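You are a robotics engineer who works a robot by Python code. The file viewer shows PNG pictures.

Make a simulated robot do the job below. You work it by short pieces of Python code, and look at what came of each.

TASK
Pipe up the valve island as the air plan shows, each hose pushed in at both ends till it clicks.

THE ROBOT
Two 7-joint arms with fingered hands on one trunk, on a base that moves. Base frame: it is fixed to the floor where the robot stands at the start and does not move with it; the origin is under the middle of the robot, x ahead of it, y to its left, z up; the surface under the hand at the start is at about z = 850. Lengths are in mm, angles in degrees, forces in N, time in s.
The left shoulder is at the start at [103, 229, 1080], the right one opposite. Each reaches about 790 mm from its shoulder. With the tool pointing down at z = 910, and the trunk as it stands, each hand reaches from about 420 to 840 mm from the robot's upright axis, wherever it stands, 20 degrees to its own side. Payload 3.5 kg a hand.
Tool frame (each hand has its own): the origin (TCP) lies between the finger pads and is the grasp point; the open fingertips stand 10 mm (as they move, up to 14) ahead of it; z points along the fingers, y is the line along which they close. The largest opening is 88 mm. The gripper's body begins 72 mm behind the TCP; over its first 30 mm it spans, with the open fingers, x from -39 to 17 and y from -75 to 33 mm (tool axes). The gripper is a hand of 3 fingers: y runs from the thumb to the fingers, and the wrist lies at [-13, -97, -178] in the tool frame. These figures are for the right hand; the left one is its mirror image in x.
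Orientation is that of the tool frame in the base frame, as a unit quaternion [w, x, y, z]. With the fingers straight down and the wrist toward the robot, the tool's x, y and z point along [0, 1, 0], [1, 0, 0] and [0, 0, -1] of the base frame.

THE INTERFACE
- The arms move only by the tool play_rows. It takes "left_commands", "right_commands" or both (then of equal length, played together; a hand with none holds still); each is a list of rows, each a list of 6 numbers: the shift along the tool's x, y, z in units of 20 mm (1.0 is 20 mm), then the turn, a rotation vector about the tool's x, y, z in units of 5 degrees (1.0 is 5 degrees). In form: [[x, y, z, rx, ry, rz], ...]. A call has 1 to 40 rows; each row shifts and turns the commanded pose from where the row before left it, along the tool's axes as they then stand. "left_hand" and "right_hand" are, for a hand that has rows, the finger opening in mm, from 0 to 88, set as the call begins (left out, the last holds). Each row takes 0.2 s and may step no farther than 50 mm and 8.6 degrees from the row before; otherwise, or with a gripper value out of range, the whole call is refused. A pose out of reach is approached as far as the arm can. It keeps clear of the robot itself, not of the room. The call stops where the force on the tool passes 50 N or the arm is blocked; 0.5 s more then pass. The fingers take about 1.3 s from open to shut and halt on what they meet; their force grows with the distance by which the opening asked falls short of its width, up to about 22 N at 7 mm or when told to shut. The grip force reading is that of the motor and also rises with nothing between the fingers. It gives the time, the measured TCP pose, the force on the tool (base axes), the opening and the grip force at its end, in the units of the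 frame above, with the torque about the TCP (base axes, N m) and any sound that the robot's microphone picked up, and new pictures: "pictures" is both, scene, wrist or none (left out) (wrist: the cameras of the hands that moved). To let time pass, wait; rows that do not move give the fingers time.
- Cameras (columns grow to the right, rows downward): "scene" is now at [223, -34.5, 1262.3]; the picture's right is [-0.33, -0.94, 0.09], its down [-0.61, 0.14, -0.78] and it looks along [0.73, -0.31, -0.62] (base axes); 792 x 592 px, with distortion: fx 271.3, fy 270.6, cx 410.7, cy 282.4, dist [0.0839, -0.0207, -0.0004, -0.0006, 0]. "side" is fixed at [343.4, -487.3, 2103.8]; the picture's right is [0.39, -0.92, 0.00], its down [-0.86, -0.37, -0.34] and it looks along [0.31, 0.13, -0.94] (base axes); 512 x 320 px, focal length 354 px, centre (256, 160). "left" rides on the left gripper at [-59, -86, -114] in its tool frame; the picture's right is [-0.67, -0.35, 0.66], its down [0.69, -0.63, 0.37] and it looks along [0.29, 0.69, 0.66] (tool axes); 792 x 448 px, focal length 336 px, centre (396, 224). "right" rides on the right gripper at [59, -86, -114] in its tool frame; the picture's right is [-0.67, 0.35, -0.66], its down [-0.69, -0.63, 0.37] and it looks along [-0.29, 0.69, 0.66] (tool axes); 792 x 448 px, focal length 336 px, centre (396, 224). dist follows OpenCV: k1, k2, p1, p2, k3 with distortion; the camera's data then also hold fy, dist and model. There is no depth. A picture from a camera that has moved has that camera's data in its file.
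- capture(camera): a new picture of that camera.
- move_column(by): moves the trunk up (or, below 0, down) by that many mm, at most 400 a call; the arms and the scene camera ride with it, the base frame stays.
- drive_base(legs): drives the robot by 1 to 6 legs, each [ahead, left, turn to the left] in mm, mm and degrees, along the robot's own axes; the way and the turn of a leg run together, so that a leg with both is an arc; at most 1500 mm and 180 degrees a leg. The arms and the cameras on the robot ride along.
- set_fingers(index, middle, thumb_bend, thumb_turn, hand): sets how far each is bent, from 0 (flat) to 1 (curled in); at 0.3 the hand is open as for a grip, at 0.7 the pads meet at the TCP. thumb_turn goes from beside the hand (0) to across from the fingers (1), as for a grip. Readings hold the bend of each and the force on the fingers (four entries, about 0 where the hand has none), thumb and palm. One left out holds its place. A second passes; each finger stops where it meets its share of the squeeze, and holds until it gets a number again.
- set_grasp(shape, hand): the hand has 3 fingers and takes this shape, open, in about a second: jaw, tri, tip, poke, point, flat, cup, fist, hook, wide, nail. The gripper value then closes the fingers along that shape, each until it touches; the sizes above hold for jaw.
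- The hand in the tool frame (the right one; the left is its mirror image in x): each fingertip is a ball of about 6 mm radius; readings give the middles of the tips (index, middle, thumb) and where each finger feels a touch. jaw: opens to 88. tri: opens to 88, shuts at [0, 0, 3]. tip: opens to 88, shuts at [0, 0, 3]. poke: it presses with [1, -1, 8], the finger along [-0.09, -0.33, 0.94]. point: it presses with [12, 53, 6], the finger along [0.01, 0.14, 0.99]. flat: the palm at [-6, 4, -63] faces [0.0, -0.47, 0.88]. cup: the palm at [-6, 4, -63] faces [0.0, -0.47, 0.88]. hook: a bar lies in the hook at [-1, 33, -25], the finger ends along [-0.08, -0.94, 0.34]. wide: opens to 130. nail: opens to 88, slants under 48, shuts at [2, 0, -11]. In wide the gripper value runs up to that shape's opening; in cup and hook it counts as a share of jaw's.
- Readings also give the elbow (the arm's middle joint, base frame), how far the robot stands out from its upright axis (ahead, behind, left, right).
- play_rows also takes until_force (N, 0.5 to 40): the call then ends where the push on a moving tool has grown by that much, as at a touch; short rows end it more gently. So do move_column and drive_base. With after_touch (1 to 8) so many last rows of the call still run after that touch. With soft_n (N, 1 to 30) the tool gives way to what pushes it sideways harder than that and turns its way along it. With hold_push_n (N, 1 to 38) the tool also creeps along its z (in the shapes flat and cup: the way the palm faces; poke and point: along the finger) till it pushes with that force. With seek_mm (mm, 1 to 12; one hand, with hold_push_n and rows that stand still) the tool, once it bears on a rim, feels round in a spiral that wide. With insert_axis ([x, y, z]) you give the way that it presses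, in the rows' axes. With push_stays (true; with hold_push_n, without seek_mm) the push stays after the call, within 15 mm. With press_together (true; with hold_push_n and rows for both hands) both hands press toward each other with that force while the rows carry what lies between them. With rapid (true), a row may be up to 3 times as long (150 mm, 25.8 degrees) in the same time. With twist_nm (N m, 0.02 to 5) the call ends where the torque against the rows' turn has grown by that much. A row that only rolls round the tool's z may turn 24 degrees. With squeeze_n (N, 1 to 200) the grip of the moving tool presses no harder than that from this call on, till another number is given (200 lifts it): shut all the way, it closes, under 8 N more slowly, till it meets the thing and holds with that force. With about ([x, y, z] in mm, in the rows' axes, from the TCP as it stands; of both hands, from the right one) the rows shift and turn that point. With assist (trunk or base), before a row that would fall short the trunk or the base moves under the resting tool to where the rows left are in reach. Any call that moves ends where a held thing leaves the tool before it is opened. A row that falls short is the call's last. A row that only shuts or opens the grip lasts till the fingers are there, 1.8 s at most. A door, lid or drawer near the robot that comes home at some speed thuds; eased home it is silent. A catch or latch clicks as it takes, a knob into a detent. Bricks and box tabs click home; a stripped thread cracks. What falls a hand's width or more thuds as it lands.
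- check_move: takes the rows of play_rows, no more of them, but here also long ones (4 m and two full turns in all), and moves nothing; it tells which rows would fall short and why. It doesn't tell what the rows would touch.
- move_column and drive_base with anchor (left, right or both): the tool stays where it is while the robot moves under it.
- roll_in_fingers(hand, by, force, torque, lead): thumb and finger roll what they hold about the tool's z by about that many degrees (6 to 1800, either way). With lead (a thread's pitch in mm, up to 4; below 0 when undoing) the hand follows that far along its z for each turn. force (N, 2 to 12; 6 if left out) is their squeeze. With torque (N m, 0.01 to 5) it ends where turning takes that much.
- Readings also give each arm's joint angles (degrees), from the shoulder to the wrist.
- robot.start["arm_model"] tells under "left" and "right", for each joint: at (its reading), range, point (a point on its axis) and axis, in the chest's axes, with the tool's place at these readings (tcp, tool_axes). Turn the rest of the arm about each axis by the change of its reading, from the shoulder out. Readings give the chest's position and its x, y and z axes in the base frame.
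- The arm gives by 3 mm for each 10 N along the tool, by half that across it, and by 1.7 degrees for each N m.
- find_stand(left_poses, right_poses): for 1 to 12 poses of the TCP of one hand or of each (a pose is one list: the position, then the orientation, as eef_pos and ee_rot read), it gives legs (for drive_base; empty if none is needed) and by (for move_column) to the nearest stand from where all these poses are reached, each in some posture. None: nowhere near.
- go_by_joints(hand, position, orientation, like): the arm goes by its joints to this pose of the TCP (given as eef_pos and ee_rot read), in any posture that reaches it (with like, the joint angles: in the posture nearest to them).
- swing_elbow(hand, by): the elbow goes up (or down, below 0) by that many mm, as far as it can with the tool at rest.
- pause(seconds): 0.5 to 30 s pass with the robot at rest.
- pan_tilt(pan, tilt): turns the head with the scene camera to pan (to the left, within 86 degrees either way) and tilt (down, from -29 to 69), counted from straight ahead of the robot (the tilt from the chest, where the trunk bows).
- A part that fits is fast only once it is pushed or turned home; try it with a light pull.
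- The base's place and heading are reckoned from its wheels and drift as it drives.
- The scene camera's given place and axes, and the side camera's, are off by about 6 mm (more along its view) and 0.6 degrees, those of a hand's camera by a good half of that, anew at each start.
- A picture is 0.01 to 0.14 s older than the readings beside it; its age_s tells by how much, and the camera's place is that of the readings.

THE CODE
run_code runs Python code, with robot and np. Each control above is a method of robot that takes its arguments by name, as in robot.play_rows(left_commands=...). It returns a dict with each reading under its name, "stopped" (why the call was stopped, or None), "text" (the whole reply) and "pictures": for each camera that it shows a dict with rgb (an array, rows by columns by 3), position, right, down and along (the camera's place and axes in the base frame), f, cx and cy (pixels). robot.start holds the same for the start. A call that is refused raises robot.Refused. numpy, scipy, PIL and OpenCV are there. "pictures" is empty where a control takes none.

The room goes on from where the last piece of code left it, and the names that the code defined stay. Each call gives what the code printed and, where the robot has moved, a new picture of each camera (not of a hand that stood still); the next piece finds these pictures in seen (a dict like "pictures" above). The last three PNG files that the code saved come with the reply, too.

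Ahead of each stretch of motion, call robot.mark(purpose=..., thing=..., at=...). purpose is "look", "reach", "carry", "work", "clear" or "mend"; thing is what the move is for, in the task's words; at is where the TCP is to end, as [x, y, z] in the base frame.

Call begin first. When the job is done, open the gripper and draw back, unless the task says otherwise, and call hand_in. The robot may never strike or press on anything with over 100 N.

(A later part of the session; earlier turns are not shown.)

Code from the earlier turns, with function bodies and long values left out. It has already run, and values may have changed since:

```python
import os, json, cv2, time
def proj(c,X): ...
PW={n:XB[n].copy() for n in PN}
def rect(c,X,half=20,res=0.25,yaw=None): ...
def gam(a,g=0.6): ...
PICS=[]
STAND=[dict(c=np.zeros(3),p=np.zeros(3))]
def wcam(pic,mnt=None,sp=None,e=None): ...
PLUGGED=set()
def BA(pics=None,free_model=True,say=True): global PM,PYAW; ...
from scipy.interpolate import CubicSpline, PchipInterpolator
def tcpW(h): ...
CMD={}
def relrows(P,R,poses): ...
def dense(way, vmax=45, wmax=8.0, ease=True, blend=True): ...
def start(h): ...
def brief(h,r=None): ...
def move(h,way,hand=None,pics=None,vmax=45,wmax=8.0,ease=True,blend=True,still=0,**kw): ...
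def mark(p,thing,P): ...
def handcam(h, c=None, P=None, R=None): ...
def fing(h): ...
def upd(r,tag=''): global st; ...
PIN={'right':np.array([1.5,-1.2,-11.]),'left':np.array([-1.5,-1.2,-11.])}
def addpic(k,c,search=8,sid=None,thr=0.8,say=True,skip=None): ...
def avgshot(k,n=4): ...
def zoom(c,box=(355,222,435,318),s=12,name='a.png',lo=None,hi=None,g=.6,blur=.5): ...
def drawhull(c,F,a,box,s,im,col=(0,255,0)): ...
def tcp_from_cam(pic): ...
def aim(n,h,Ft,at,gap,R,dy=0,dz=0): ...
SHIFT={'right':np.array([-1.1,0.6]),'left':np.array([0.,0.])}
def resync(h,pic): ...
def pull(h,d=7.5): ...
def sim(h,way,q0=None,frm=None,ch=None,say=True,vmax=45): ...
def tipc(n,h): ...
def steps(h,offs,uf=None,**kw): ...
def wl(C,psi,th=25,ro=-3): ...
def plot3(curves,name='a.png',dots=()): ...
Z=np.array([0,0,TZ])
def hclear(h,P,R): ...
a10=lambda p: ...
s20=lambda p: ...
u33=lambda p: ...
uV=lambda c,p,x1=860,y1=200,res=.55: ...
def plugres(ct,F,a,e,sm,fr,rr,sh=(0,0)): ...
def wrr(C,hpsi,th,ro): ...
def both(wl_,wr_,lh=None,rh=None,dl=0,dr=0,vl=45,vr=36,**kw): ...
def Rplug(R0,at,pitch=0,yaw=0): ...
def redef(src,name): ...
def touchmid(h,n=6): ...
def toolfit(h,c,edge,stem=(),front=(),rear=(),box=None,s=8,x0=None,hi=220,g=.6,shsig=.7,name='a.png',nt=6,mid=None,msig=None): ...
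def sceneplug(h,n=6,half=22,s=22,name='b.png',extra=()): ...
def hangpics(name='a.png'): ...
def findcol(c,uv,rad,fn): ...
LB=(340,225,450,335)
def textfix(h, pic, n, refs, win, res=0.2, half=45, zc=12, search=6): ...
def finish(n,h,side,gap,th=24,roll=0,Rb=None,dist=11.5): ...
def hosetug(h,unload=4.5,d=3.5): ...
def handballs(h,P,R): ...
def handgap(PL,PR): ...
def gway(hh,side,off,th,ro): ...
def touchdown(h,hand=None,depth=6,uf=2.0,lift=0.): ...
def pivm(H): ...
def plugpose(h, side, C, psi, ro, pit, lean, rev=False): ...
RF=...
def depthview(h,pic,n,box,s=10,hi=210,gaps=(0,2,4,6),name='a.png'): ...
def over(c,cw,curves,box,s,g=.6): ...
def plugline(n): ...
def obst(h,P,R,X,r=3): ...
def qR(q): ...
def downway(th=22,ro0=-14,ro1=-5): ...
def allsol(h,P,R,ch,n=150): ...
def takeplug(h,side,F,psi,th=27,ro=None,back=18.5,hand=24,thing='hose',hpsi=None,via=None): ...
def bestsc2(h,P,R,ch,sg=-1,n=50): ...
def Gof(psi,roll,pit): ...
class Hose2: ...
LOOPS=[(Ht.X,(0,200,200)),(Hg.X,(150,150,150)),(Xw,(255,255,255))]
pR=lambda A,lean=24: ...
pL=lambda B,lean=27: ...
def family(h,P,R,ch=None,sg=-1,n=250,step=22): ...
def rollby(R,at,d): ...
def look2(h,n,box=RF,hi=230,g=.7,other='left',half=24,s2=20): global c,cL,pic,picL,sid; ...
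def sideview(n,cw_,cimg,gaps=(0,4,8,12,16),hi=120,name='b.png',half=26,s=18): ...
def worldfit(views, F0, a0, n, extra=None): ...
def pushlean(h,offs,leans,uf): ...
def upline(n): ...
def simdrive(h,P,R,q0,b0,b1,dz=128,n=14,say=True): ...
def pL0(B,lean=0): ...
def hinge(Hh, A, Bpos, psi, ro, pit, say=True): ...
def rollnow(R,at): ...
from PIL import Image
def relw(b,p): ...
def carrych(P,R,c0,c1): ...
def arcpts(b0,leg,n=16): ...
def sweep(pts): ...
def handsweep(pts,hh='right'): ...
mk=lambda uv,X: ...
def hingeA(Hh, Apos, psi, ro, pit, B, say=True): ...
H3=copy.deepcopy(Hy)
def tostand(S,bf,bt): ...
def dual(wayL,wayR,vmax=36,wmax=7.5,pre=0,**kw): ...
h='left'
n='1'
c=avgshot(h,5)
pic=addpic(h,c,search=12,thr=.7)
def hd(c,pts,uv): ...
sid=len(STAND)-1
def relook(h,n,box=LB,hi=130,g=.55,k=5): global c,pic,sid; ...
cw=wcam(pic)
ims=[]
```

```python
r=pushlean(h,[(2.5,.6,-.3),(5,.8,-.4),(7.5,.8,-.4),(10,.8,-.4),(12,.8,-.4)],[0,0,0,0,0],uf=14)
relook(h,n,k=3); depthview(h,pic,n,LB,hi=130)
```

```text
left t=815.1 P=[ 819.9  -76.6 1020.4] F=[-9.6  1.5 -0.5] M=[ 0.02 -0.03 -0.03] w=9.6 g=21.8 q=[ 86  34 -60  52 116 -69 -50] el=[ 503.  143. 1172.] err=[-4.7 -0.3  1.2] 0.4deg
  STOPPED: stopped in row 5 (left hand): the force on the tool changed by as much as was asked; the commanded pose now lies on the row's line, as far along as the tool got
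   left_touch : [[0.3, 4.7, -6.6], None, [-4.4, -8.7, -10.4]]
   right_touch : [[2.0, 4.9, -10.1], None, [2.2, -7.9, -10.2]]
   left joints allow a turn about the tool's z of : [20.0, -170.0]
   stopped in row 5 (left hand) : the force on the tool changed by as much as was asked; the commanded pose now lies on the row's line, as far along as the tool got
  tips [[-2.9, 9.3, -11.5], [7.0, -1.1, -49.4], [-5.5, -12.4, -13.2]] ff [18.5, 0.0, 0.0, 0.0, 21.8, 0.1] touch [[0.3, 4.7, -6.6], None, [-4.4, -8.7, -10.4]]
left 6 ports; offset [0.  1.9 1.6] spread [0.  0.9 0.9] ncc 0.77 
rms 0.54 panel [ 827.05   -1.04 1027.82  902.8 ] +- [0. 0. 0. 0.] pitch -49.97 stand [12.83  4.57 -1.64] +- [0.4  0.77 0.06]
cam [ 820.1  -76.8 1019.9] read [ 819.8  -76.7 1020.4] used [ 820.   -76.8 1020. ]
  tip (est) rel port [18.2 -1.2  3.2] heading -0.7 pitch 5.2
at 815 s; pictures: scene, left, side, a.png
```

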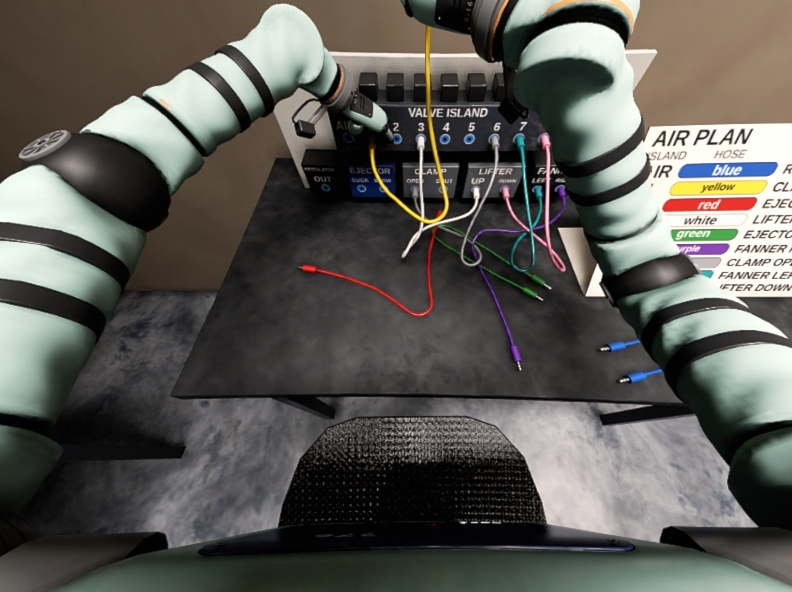

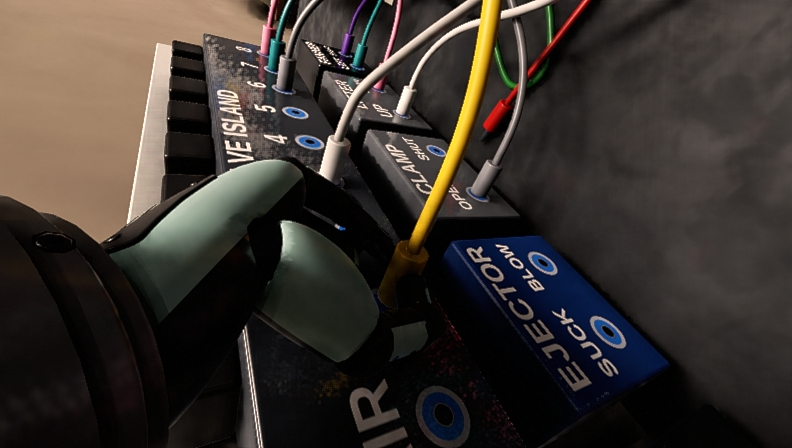

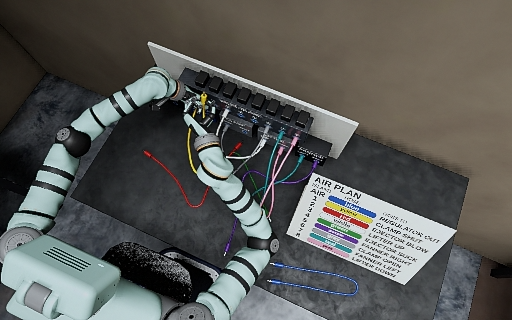

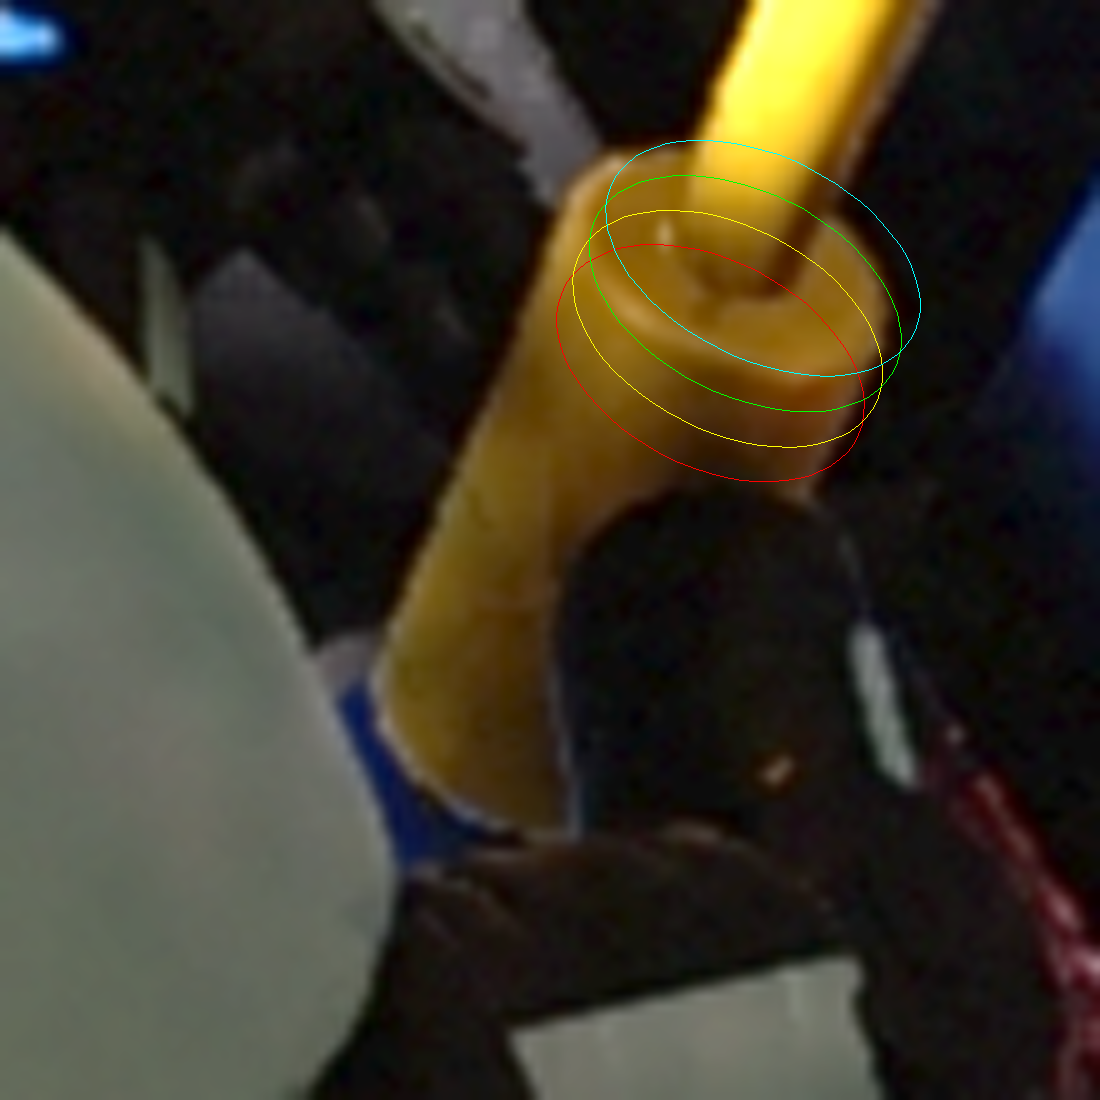

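```python
print(hclear(h,*start(h)))
r=pushlean(h,[(3,0,-.3),(5.5,0,-.5),(7.5,0,-.6),(9.5,0,-.6),(11,0,-.6)],[1,2,3,3,3],uf=14)
relook(h,n,k=3); depthview(h,pic,n,LB,hi=130); print(hclear(h,*start(h)))
```

```text
[95. 82. 29. 24. 16. 15. 14. 85.]
left t=816.5 P=[ 826.1  -76.2 1019.8] F=[-18.8   0.8  -3.1] M=[ 0.   -0.29 -0.24] w=9.9 g=21.8 q=[ 86  33 -59  51 113 -67 -53] el=[ 501.  139. 1168.] err=[-5.4  0.8  0. ] 0.4deg
   left_touch : [[0.8, 5.5, -8.5], [14.2, 19.7, -23.2], [-5.3, -7.7, -11.2]]
   right_touch : [[2.1, 5.5, -9.8], None, [1.7, -9.1, -10.0]]
   left joints allow a turn about the tool's z of : [20.0, -170.0]
   heard : snap
  tips [[-2.9, 9.3, -11.5], [7.9, -2.6, -50.5], [-5.5, -12.4, -13.2]] ff [18.5, 7.8, 0.0, 0.1, 21.6, 0.1] touch [[0.8, 5.5, -8.5], [14.2, 19.7, -23.2], [-5.3, -7.7, -11.2]]
left 5 ports; offset [0.  0.1 0.7] spread [0.  1.1 0.4] ncc 0.85 
rms 0.53 panel [ 827.05   -1.04 1027.82  902.8 ] +- [0. 0. 0. 0.] pitch -49.97 stand [12.94  4.49 -1.64] +- [0.38 0.72 0.06]
cam [ 828.1  -76.5 1019.4] read [ 826.2  -76.3 1019.8] used [ 828.6  -76.6 1019.6]
  tip (est) rel port [26.2 -1.   4.1] heading -1.1 pitch 8.3
[89. 76. 26. 19. 11.  9.  7. 82.]
at 817 s; pictures: scene, left, side, a.png
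```

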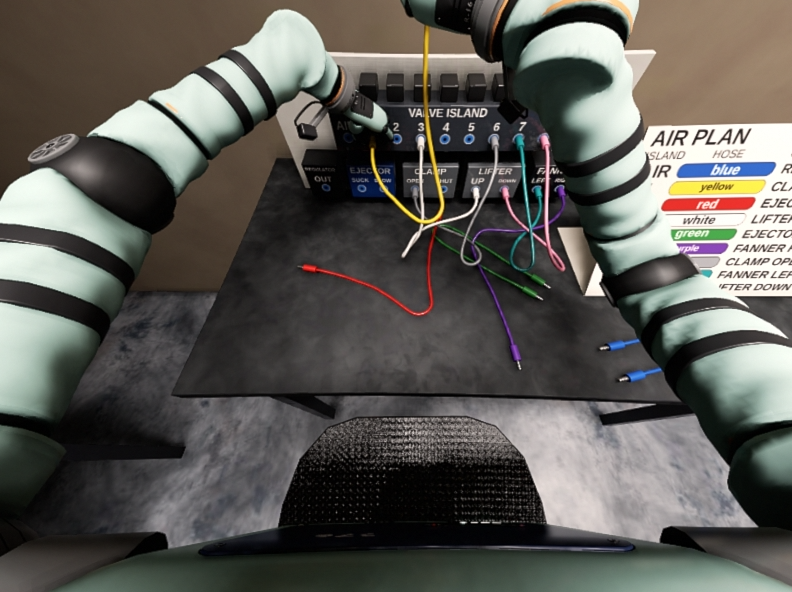

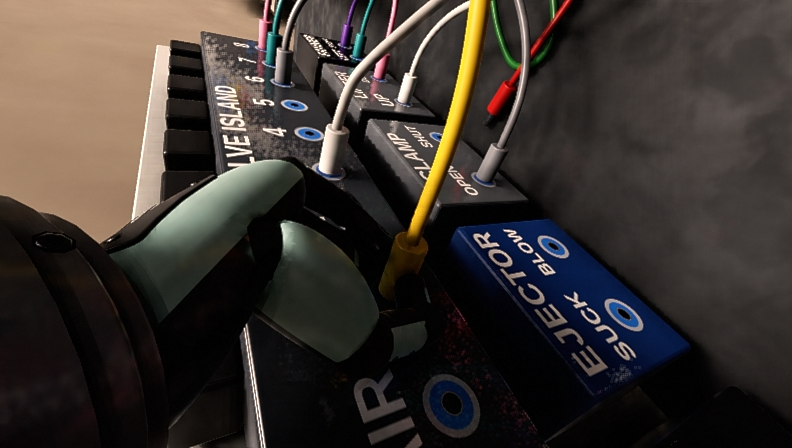

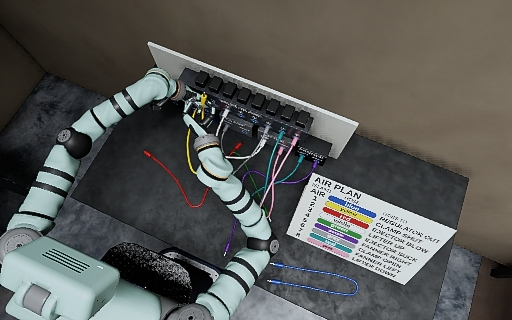

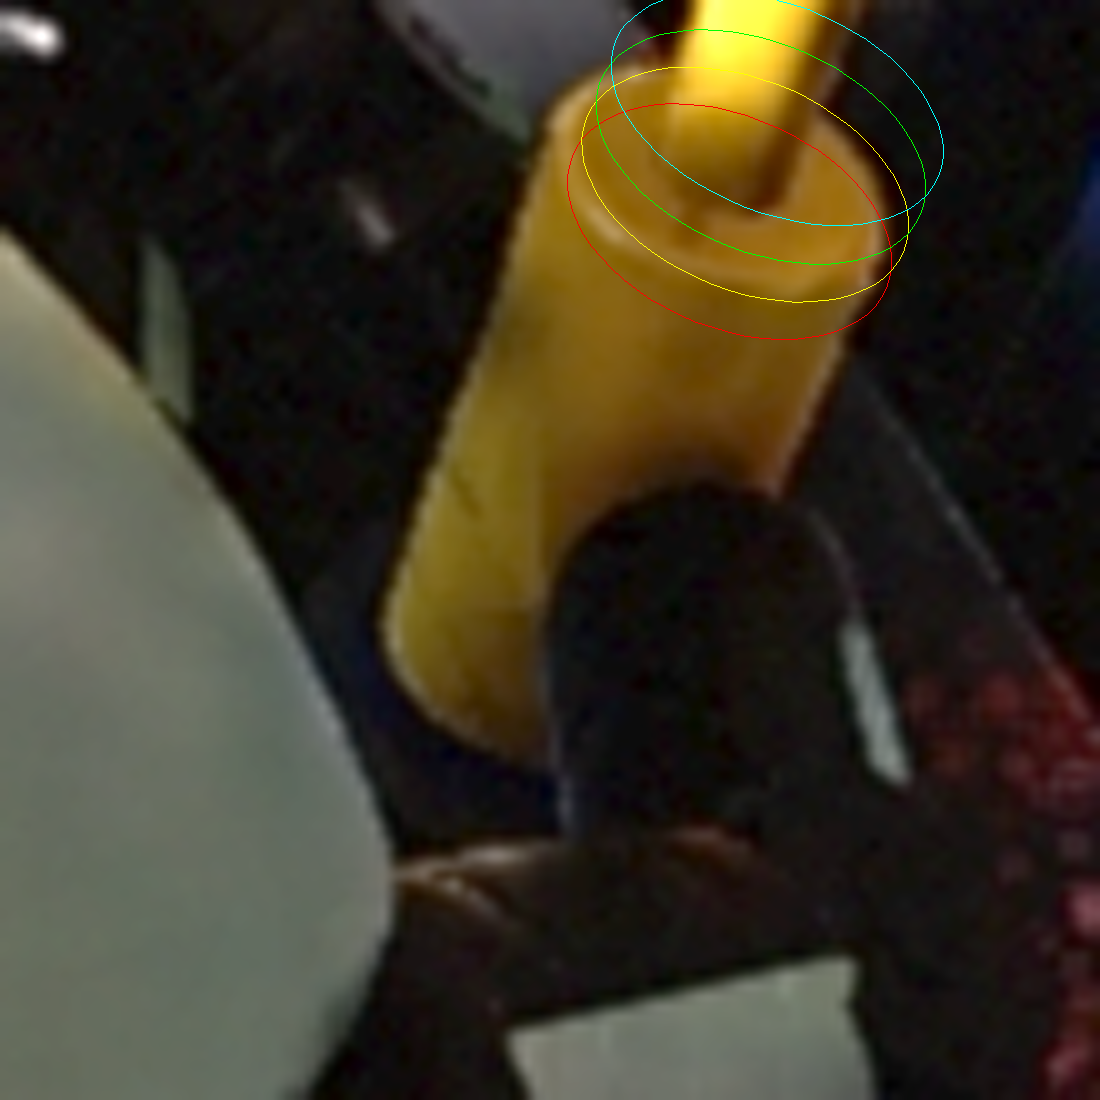

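```python
r=pull(h,12.5)
relook(h,n,k=3); depthview(h,pic,n,LB,hi=130)
```

```text
left t=817.6 P=[ 822.7  -75.4 1019. ] F=[7.5 1.  0.5] M=[-0.07  0.09  0.01] w=8.1 g=22.0 q=[ 85  36 -60  57 112 -66 -49] el=[ 494.  152. 1170.] err=[ 6.7  1.  -0.6] 0.6deg
   left_touch : [[-1.6, 5.8, -8.0], None, [-2.4, -7.4, -11.1]]
   right_touch : [[3.2, 5.3, -10.3], None, [1.7, -9.7, -9.2]]
   left joints allow a turn about the tool's z of : [30.0, -180.0]
  tips [[-3.2, 9.6, -10.8], [6.8, -1.5, -48.0], [-3.1, -10.7, -13.1]] ff [15.3, 0.1, 0.0, 0.1, 16.9, 0.1] touch [[-1.6, 5.8, -8.0], None, [-2.4, -7.4, -11.1]]
left 5 ports; offset [0.  0.7 0.8] spread [0.  1.4 1.1] ncc 0.83 
rms 0.52 panel [ 827.05   -1.04 1027.82  902.8 ] +- [0. 0. 0. 0.] pitch -49.97 stand [12.85  4.59 -1.65] +- [0.35 0.68 0.06]
cam [ 824.3  -75.1 1018.5] read [ 822.6  -75.3 1019. ] used [ 821.9  -75.4 1018.8]
  tip (est) rel port [19.5  0.2  3.4] heading -0.7 pitch 8.1
at 818 s; pictures: scene, right, left, side, a.png
```

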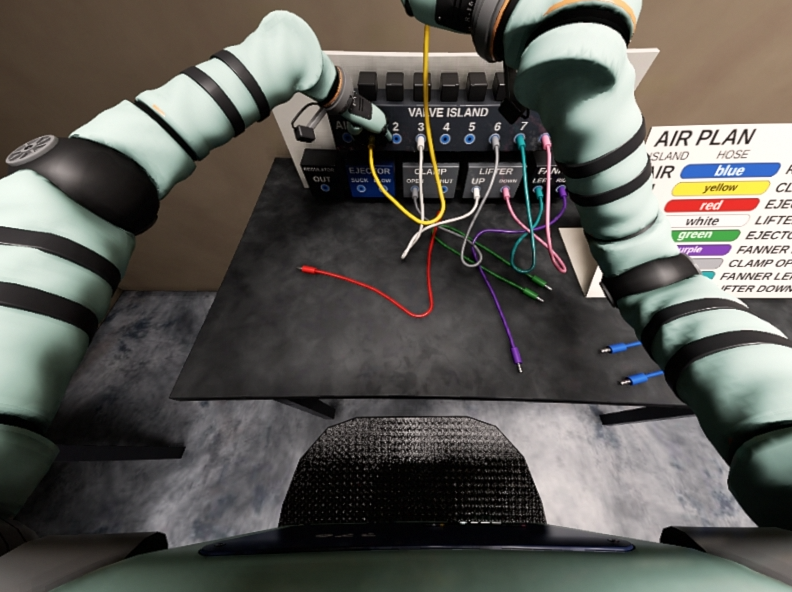

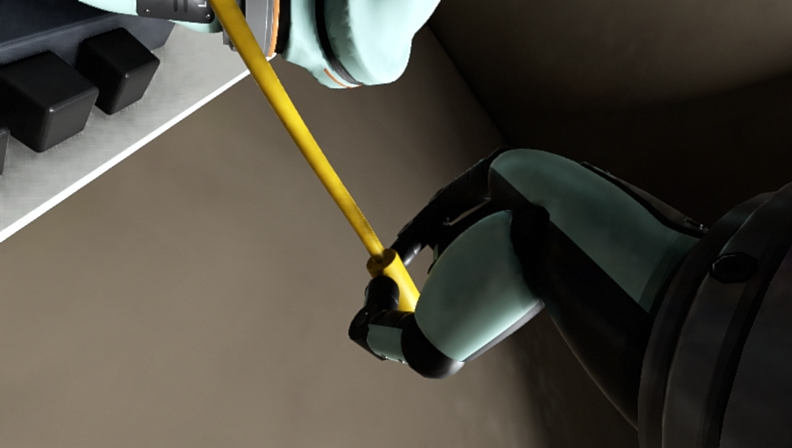

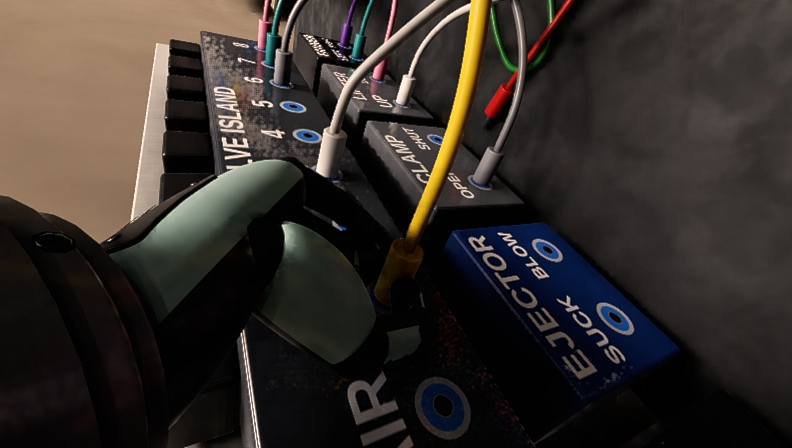

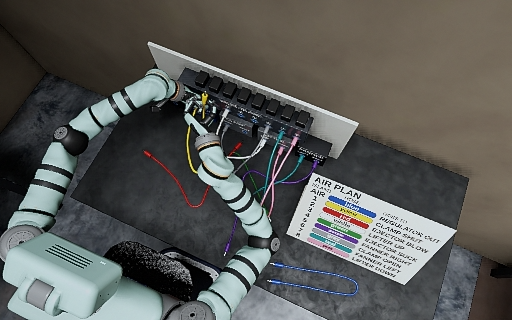

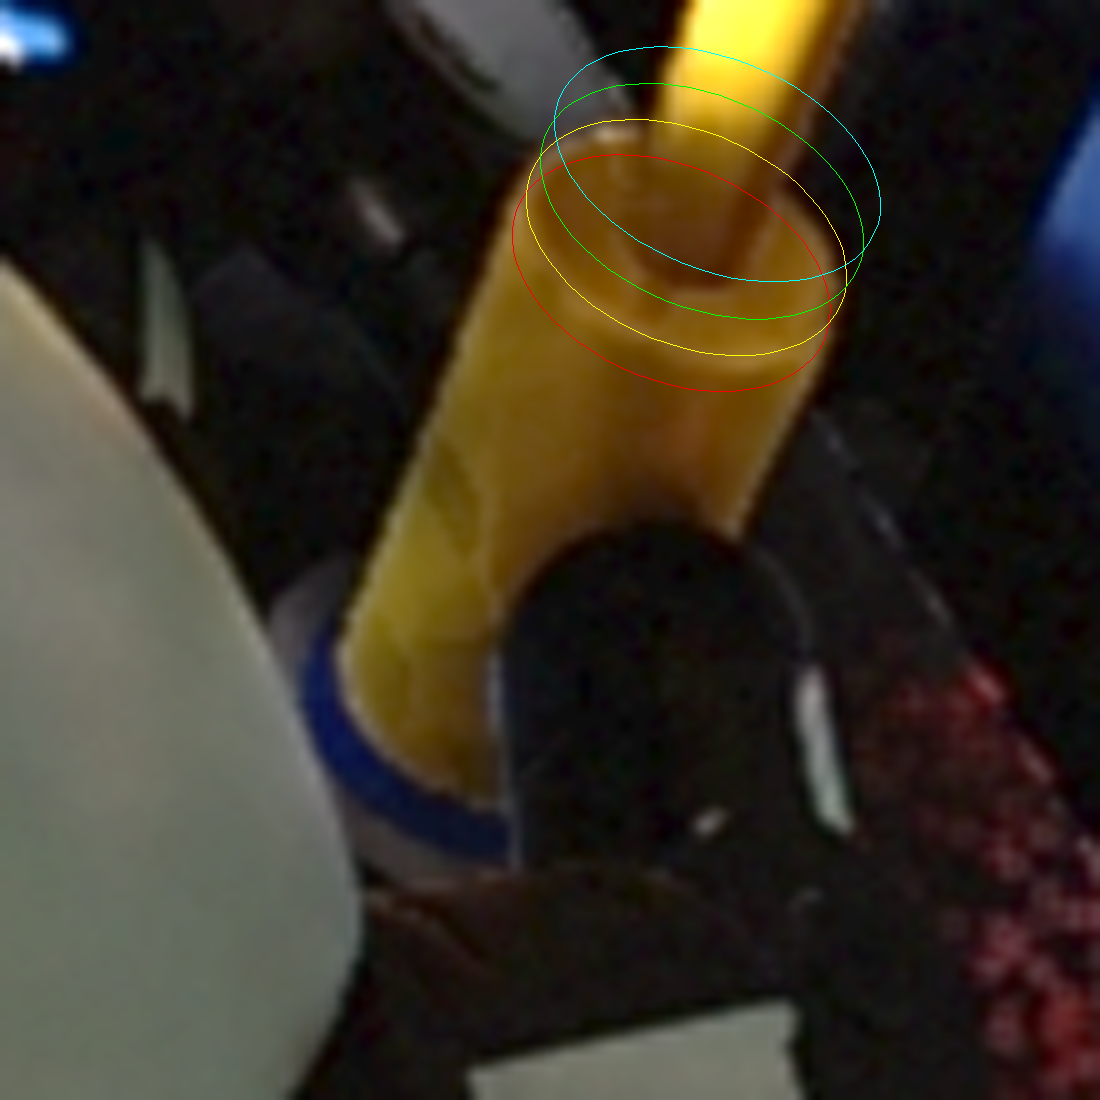

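```python
PLUGGED.add('1')
Bp=(811,-75,177,-1,5,0); H3.go((730,-175,415,-10,16,67),Bp); As=[]
for Ap,ro in [((745,-215,300),5),((760,-232,200),-8),((770,-236,120),-18),((783,-235,54),-22)]:
    A_=hingeA(H3,Ap,-8,ro,As[-1][5] if As else 50,Bp,say=False); As.append(A_); print(Ap,'A',A_[3:].round(),H3.go(A_,Bp))
print([ (l[1],(l[0][[5,11,16,22,28,33,39]]-Z).round().tolist()) for l in LOOPS])
plot3(list(LOOPS)+[(H3.X,(255,255,0))])
```

```text
(745, -215, 300) A [-13.   9.  70.] mA [ 2.  0. -1.] mB [ -2. -20.  18.] apex [ 632. -197.   60.] zmin 58
(760, -232, 200) A [-11.  -5.  58.] mA [  3.  -0. -13.] mB [ -1. -35.  13.] apex [ 630. -117.    3.] zmin 2
(770, -236, 120) A [-17. -11.  32.] mA [  4.  -0. -17.] mB [ -1. -39.   5.] apex [617. -62.   6.] zmin 2
(783, -235, 54) A [-18. -19.   6.] mA [  6.  -0. -17.] mB [ -2. -39.   2.] apex [607. -50.  17.] zmin 13
Traceback (most recent call last):
  File "code551", line 5, in <module>
    print([ (l[1],(l[0][[5,11,16,22,28,33,39]]-Z).round().tolist()) for l in LOOPS])
                   ~~~~^^^^^^^^^^^^^^^^^^^^^^^
IndexError: index 11 is out of bounds for axis 0 with size 9
at 818 s; pictures: none, as the robot has not moved
```

```python
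def dens(X,n=60):
    s_=np.r_[0,np.cumsum(np.linalg.norm(np.diff(X,axis=0),axis=1))]; return PchipInterpolator(s_,X)(np.linspace(0,s_[-1],n))
for l in LOOPS: print(l[1],len(l[0]),(dens(l[0],9)-Z).round().tolist())
As=[(725,-212,305,-10,8,62),(738,-230,195,-8,-8,43),(760,-236,112,-5,-18,19),(774,-235,58,-3,-22,0)]
wayR=[pR(A,27) for A in As]
for w in wayR+[pR((812,-235,52,-1,-22,0),30)]: print([obst('right',*w,dens(l[0])) for l in LOOPS],hclear('right',*w).min())
sim('right',wayR)
P,R=start('left'); wayL=[(P-[1.5,0,0]-24*R[:,2],R),wl((740,-30,250),10,28,2),wl((615,72,95),76,25,-3)]
sim('left',wayL+[wl((620,68,7),78,25,-3)]); print([handgap(w,w2_) for w in wayL for w2_ in (start('right'),wayR[1],wayR[-1])])
```

```text
(0, 200, 200) 45 [[794.0, -463.0, 52.0], [731.0, -444.0, 52.0], [678.0, -404.0, 56.0], [628.0, -362.0, 61.0], [573.0, -362.0, 64.0], [618.0, -387.0, 88.0], [675.0, -382.0, 122.0], [731.0, -377.0, 157.0], [794.0, -375.0, 176.0]]
(150, 150, 150) 45 [[800.0, -165.0, 52.0], [738.0, -187.0, 53.0], [692.0, -234.0, 57.0], [648.0, -284.0, 60.0], [598.0, -288.0, 47.0], [644.0, -271.0, 68.0], [690.0, -292.0, 111.0], [737.0, -314.0, 153.0], [797.0, -324.0, 176.0]]
(255, 255, 255) 9 [[797.0, -315.0, 52.0], [746.0, -278.0, 48.0], [714.0, -221.0, 51.0], [673.0, -171.0, 59.0], [609.0, -138.0, 60.0], [631.0, -155.0, 87.0], [681.0, -174.0, 127.0], [737.0, -180.0, 157.0], [799.0, -175.0, 177.0]]
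[np.float64(137.0), np.float64(122.0), np.float64(140.0)] 135.0
[np.float64(107.0), np.float64(69.0), np.float64(35.0)] 97.0
[np.float64(88.0), np.float64(33.0), np.float64(-2.0)] 71.0
[np.float64(74.0), np.float64(13.0), np.float64(24.0)] 51.0
[np.float64(64.0), np.float64(-9.0), np.float64(30.0)] 14.0
0 q [ 43   9  -9 114  40 -62 -67] minscore 30 lim 30 arm 48 hand 135 body 133
1 q [ 43  16 -19 108  34 -75 -43] minscore 31 lim 31 arm 46 hand 97 body 137
2 q [ 59  30 -40  89  59 -79 -25] minscore 41 lim 41 arm 69 hand 71 body 178
3 q [ 75  30 -61  64  88 -72 -34] minscore 44 lim 44 arm 95 hand 51 body 244
0 q [ 91  40 -70  62 118 -61 -48] minscore 42 lim 42 arm 152 hand 27 body 255
1 q [ 76  49 -42  88 102 -81 -17] minscore 52 lim 52 arm 178 hand 47 body 267
2 q [  26   18  -12  126   41 -126   43] minscore 18 lim 18 arm 19 hand 100 body 124
3 q [  20   24  -23  116   27 -104   45] minscore 23 lim 23 arm 28 hand 19 body 98
[np.float64(111.0), np.float64(86.0), np.float64(106.0), np.float64(121.0), np.float64(121.0), np.float64(143.0), np.float64(245.0), np.float64(227.0), np.float64(245.0)]
at 818 s; pictures: none, as the robot has not moved
```

```python
As=[(725,-214,305,-10,8,62),(738,-236,195,-8,-6,43),(760,-242,112,-5,-15,19),(774,-236,57,-3,-22,0)]
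wayR=[pR(A,27) for A in As]
P,R=start('left'); pl=[(P,R),(P+[1,0,0],R),(P+[1,0,0]-8*R[:,2],R)]; pl+=dense([pl[-1],(P-26*R[:,2],R),wl((735,-25,255),12,28,2),wl((612,72,100),76,25,-3)],40,8)
PRr,RRr=start('right'); pr=[(PRr,RRr)]*4+dense([(PRr,RRr)]+wayR,28,6)
k=max(len(pl),len(pr)); pl+=[pl[-1]]*(k-len(pl)); pr+=[pr[-1]]*(k-len(pr)); print(k,min(handgap(a,b) for a,b in zip(pl,pr)))
mark('carry','yellow hose',PW['SHUT']-[34,0,0])
r=upd(robot.play_rows(left_commands=relrows(P,R,pl),right_commands=relrows(PRr,RRr,pr),left_hand=24),'both'); CMD['left']=pl[-1]; CMD['right']=pr[-1]
brief('left'); brief('right',r); fing('right')
h='right'; n='SHUT'
a0=np.array([-np.cos(np.radians(27)),0,np.sin(np.radians(27))]); Ft,at=PIN[h]+18.5*a0,a0
```

```text
22 101.0
left t=824.5 P=[613.3  77.8 940.5] F=[-0.5  0.1  0.1] M=[0.04 0.   0.01] w=24.3 g=0.1 q=[ 74  68 -79 129  63 -99  96] el=[ 406.  306. 1177.] err=[-1.8  0.4 -1.2] 0.4deg
right t=824.5 P=[ 781.4 -238.   898.7] F=[-0.1 -0.1  0.5] M=[ 0.01  0.   -0.01] w=7.4 g=9.5 q=[ 62  15 -25  63  66 -94 -40] el=[ 461. -401. 1033.] err=[ 1.2  0.6 -0.4] 0.3deg
   right_touch : [[4.2, 5.1, -10.1], None, [3.0, -9.5, -9.6]]
   left joints allow a turn about the tool's z of : [300.0, -40.0]
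   right joints allow a turn about the tool's z of : [120.0, -40.0]
  tips [[3.3, 7.7, -11.5], [-6.8, -2.0, -50.5], [2.5, -13.8, -12.0]] ff [8.5, 0.1, 0.0, 0.0, 8.4, 0.1] touch [[4.2, 5.1, -10.1], None, [3.0, -9.5, -9.6]]
at 824 s; pictures: scene, right, left, side
```

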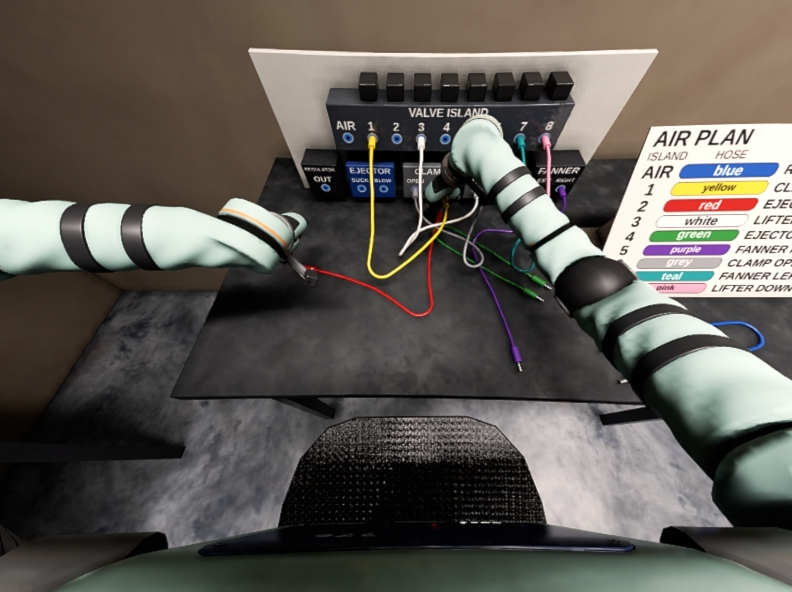

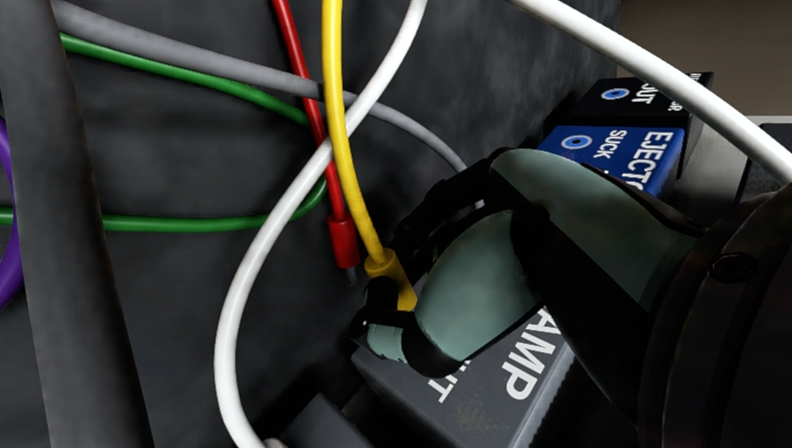

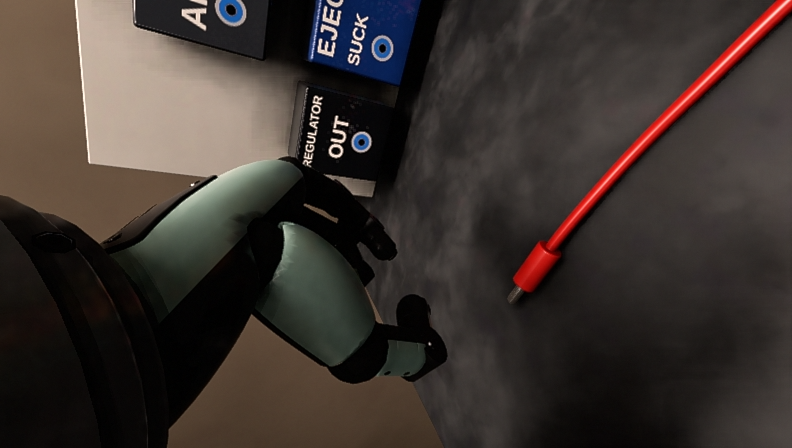

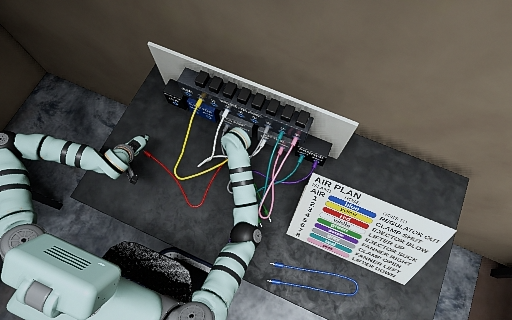

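```python
relook(h,n,box=RF,hi=170,g=.6)
Image.fromarray(zoom(c,RF,10,None,hi=170,g=.6)).save('a.png')
cand=[(i,p['k'],round(float(p['c']['f']/np.linalg.norm(wcam(p)['position']-PW[n])),2),len(p['obs'])) for i,p in enumerate(PICS) if n in p['obs'] and p['k']!='side' and len(p['obs'])>=3]
cand.sort(key=lambda t:-t[2]); print(cand[:14])
Xc=PW[n]+[0,0,15]
Image.fromarray(np.hstack([gam(rect(wcam(p),Xc,45,.2),.6) for p in [pic]+[PICS[t[0]] for t in cand[:3]]])).save('b.png')
```

```text
right 2 ports; offset [0.  1.1 0.8] spread [0. 0. 0.] ncc 0.9 {'OUT': ([1.1, 0.8], 0.9, 1.0), 'SUCK': ([1.1, 0.8], 0.94, 1.0)}
rms 0.54 panel [ 827.05   -1.04 1027.82  902.8 ] +- [0. 0. 0. 0.] pitch -49.97 stand [12.86  4.47 -1.64] +- [0.35 0.68 0.06]
cam [ 782.2 -238.3  898.9] read [ 781.5 -238.1  898.7] used [ 781.6 -238.4  898.9]
  tip (est) rel port [-17.5  -2.3   5. ] heading -1.8 pitch 0.1
[(38, 'left', 2.61, 3), (39, 'left', 2.61, 3), (42, 'left', 1.85, 3), (32, 'left', 1.78, 5), (31, 'left', 1.73, 5), (30, 'left', 1.68, 5), (47, 'left', 1.35, 4), (80, 'left', 1.32, 4), (176, 'right', 1.31, 5), (174, 'right', 1.3, 5), (178, 'right', 1.3, 7), (79, 'left', 1.26, 4), (85, 'left', 1.18, 4), (81, 'left', 1.17, 4)]
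at 824 s; pictures: a.png, b.png
```

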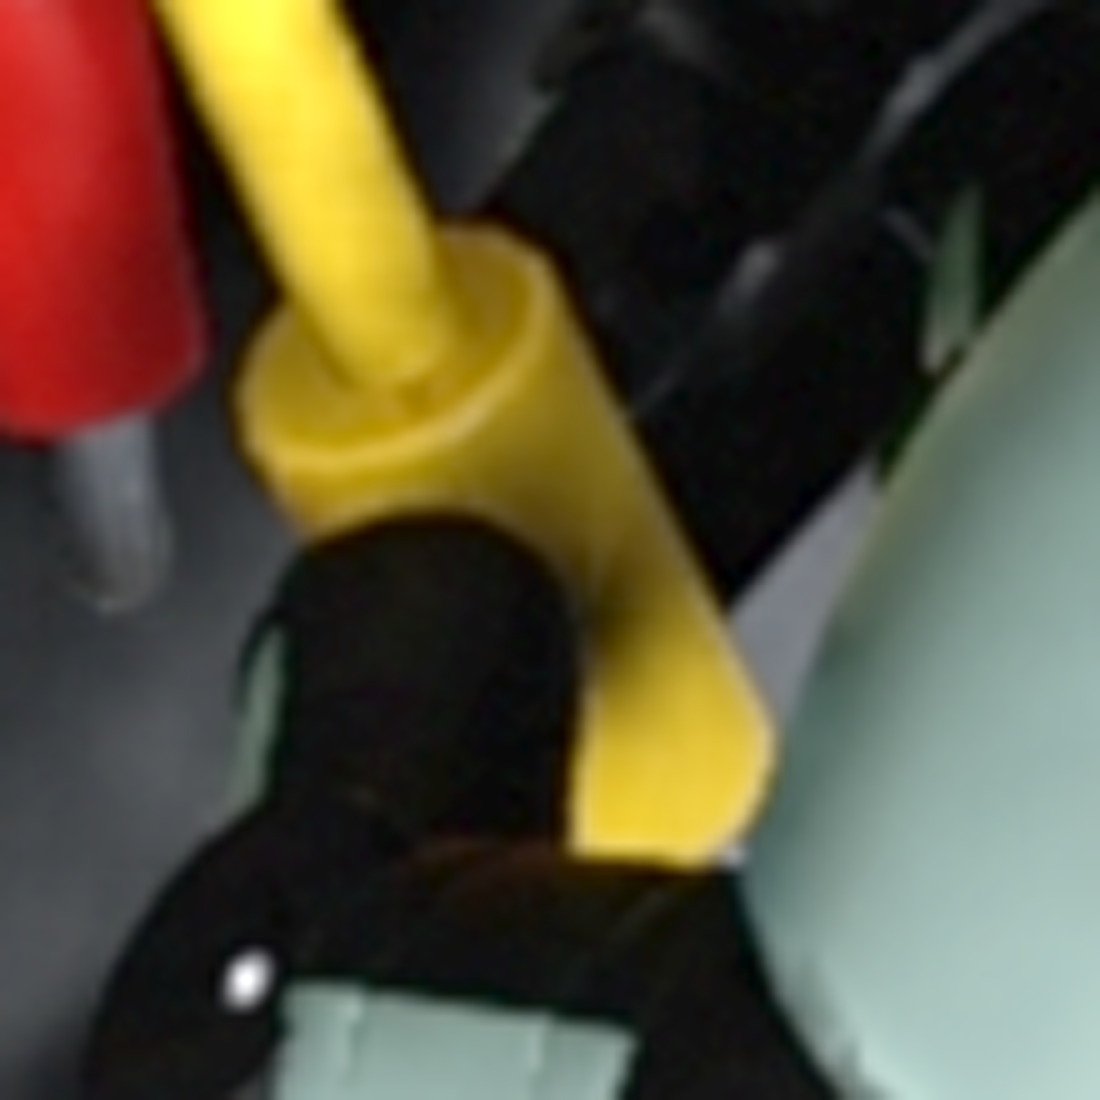

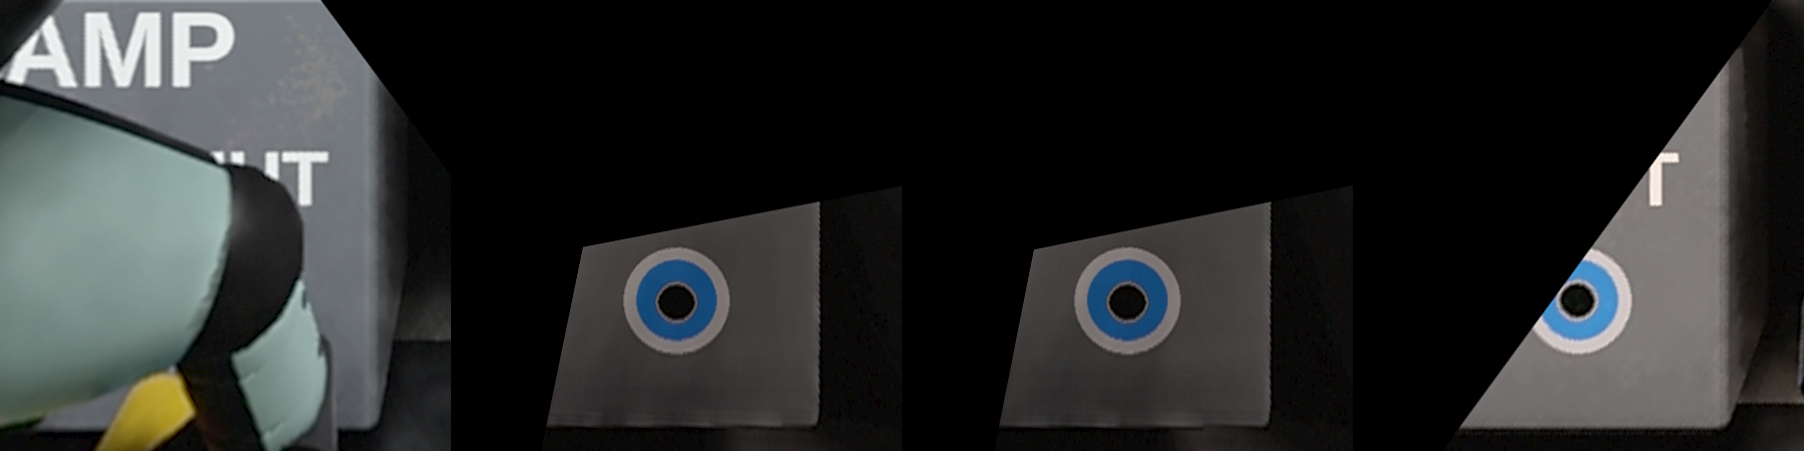

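```python
Ft,at=toolfit(h,c,[(560,275),(610,375),(660,475),(715,585),(762,700),(250,455),(275,497),(298,532)],front=[(774,745),(762,800),(735,838)],rear=[(238,400),(252,345),(280,305),(455,224),(510,232),(548,270),(520,365),(440,437),(335,466),(265,452)],box=RF,s=10,x0=(Ft,at),hi=170,g=.6,nt=1)
refs=[32,31,47,80,176,174,178]
Image.fromarray(np.hstack([gam(rect(wcam(PICS[i]),Xc,45,.4),.6) for i in refs])).save('b.png')
d_=textfix(h,pic,n,refs,(-42,26,16,60),zc=20); print(d_)
BA([p for p in PICS if p['s']==sid][-10:],free_model=False); resync(h,pic); print('cam',tcp_from_cam(pic)[0].round(1),'used',start(h)[0].round(1)); tipc(n,h)
```

```text
front [-13.3  -2.4  -2.4] axis [-0.91  0.03  0.41] +- [0.4 0.6] lean 24.5 yaw 2.0 shift/bias [-0.7  0.2  0.6] tip [-27.4  -1.9   4. ] +- [0.5 0.5 0.5]
  res [ 0.3  0.4  0.5  0.6 -1.6  0.4  0.4 -0.1  0.5  0.4  0.   0.5  0.1  0.2  0.1  0.6  0.9 -0.5  0.2  0.2  1.1  0.1 -0.4  0.2  1.3  0.2  0.1 -0.1  1.3] pinch behind front 18.5 mid [ 3.6 -2.2 -9.8] 1
[[0.2, 0.4, 0.09], [0.4, 0.6, 0.26], [0.2, 0.2, 0.99], [0.4, 0.2, 0.98], [0.2, 0.2, 0.93], [0.0, 0.2, 0.89], [0.2, 0.2, 0.88]]
[0.2  0.2  0.93]
rms 0.54 panel [ 827.05   -1.04 1027.82  902.8 ] +- [0. 0. 0. 0.] pitch -49.97 stand [12.86  4.52 -1.65] +- [0.35 0.67 0.06]
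cam [ 782.2 -238.1  898.7] used [ 781.9 -238.2  898.8]
  tip (est) rel port [-18.6  -2.8   4.9] heading 0.8 pitch 1.8
at 824 s; pictures: a.png, b.png
```

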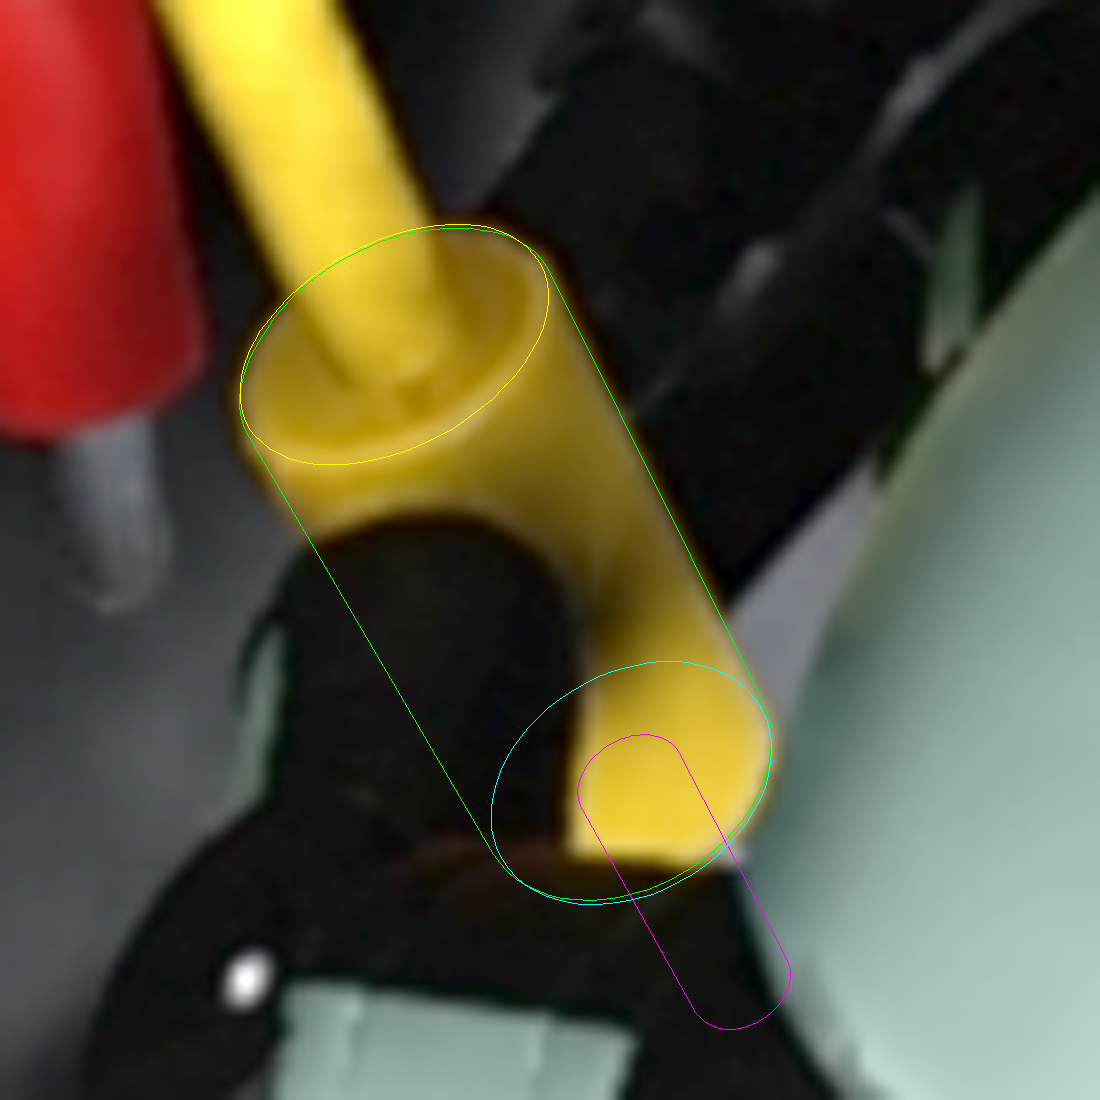

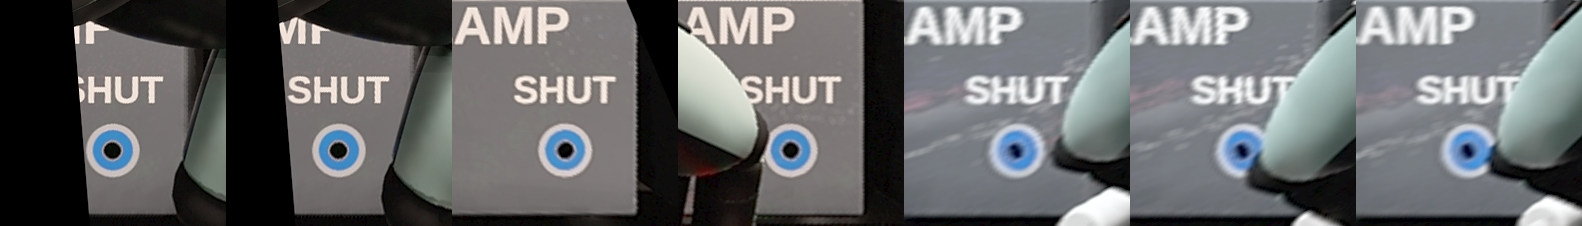

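```python
P,R=start(h); Pn,_=aim(n,h,Ft,at,6,R,0,0); mark('carry','yellow hose',Pn)
r=move(h,[(Pn,R)],vmax=7,still=1)
def fixlook(h,n,refs,win,box=RF,hi=170,g=.6,k=4,zc=20):
    global c,pic,sid
    sid=len(STAND)-1; c=avgshot(h,k); pic=addpic(h,c,search=12,thr=.7,say=False)
    if refs: 
        try: textfix(h,pic,n,refs,win,zc=zc)
        except Exception as e: print('textfix failed',e)
    BA([p for p in PICS if p['s']==sid][-10:],free_model=False,say=False); cw=wcam(pic)
    print({k_:(v-proj(cw,PW[k_])[0]).round(1).tolist() for k_,v in pic['obs'].items()})
    if len(pic['obs']): resync(h,pic); print('cam',tcp_from_cam(pic)[0].round(1),'read',tcpW(h)[0].round(1),'used',start(h)[0].round(1))
    tipc(n,h); ct=handcam(h,c,np.zeros(3),np.eye(3)); ct['cx']-=SHIFT[h][0]; ct['cy']-=SHIFT[h][1]
    Image.fromarray(drawhull(ct,Ft,at,box,10,zoom(c,box,10,None,hi=hi,g=g))).save('a.png')
refs=[47,80,176]; win=(-42,26,16,60)
fixlook(h,n,refs,win); fing(h)
```

```text
right t=825.5 P=[ 793.3 -236.1  893.7] F=[ 0.   0.4 -0.2] M=[0.01 0.04 0.01] w=7.4 g=9.9 q=[ 64  14 -25  57  65 -90 -43] el=[ 468. -390. 1043.] err=[-1.3 -0.5 -0.1] 0.1deg
   right_touch : [[3.8, 6.0, -10.3], None, [3.3, -9.4, -10.2]]
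   right joints allow a turn about the tool's z of : [120.0, -30.0]
[[0.0, 0.0, 0.98], [0.0, 0.0, 0.98], [0.0, 0.0, 0.89]]
{'OUT': [-0.0, 0.0], 'SUCK': [0.0, 0.0], 'SHUT': [-0.0, -0.0]}
cam [ 795.5 -235.6  893.4] read [ 793.3 -236.1  893.7] used [ 794.9 -235.7  893.5]
  tip (est) rel port [-5.7 -0.1 -0.3] heading 0.9 pitch 1.8
  tips [[3.3, 7.7, -11.5], [-6.8, -2.0, -50.5], [2.5, -13.8, -12.0]] ff [8.4, 0.1, 0.0, 0.0, 8.4, 0.0] touch [[3.8, 6.0, -10.3], None, [3.3, -9.4, -10.2]]
at 826 s; pictures: scene, right, side, a.png
```

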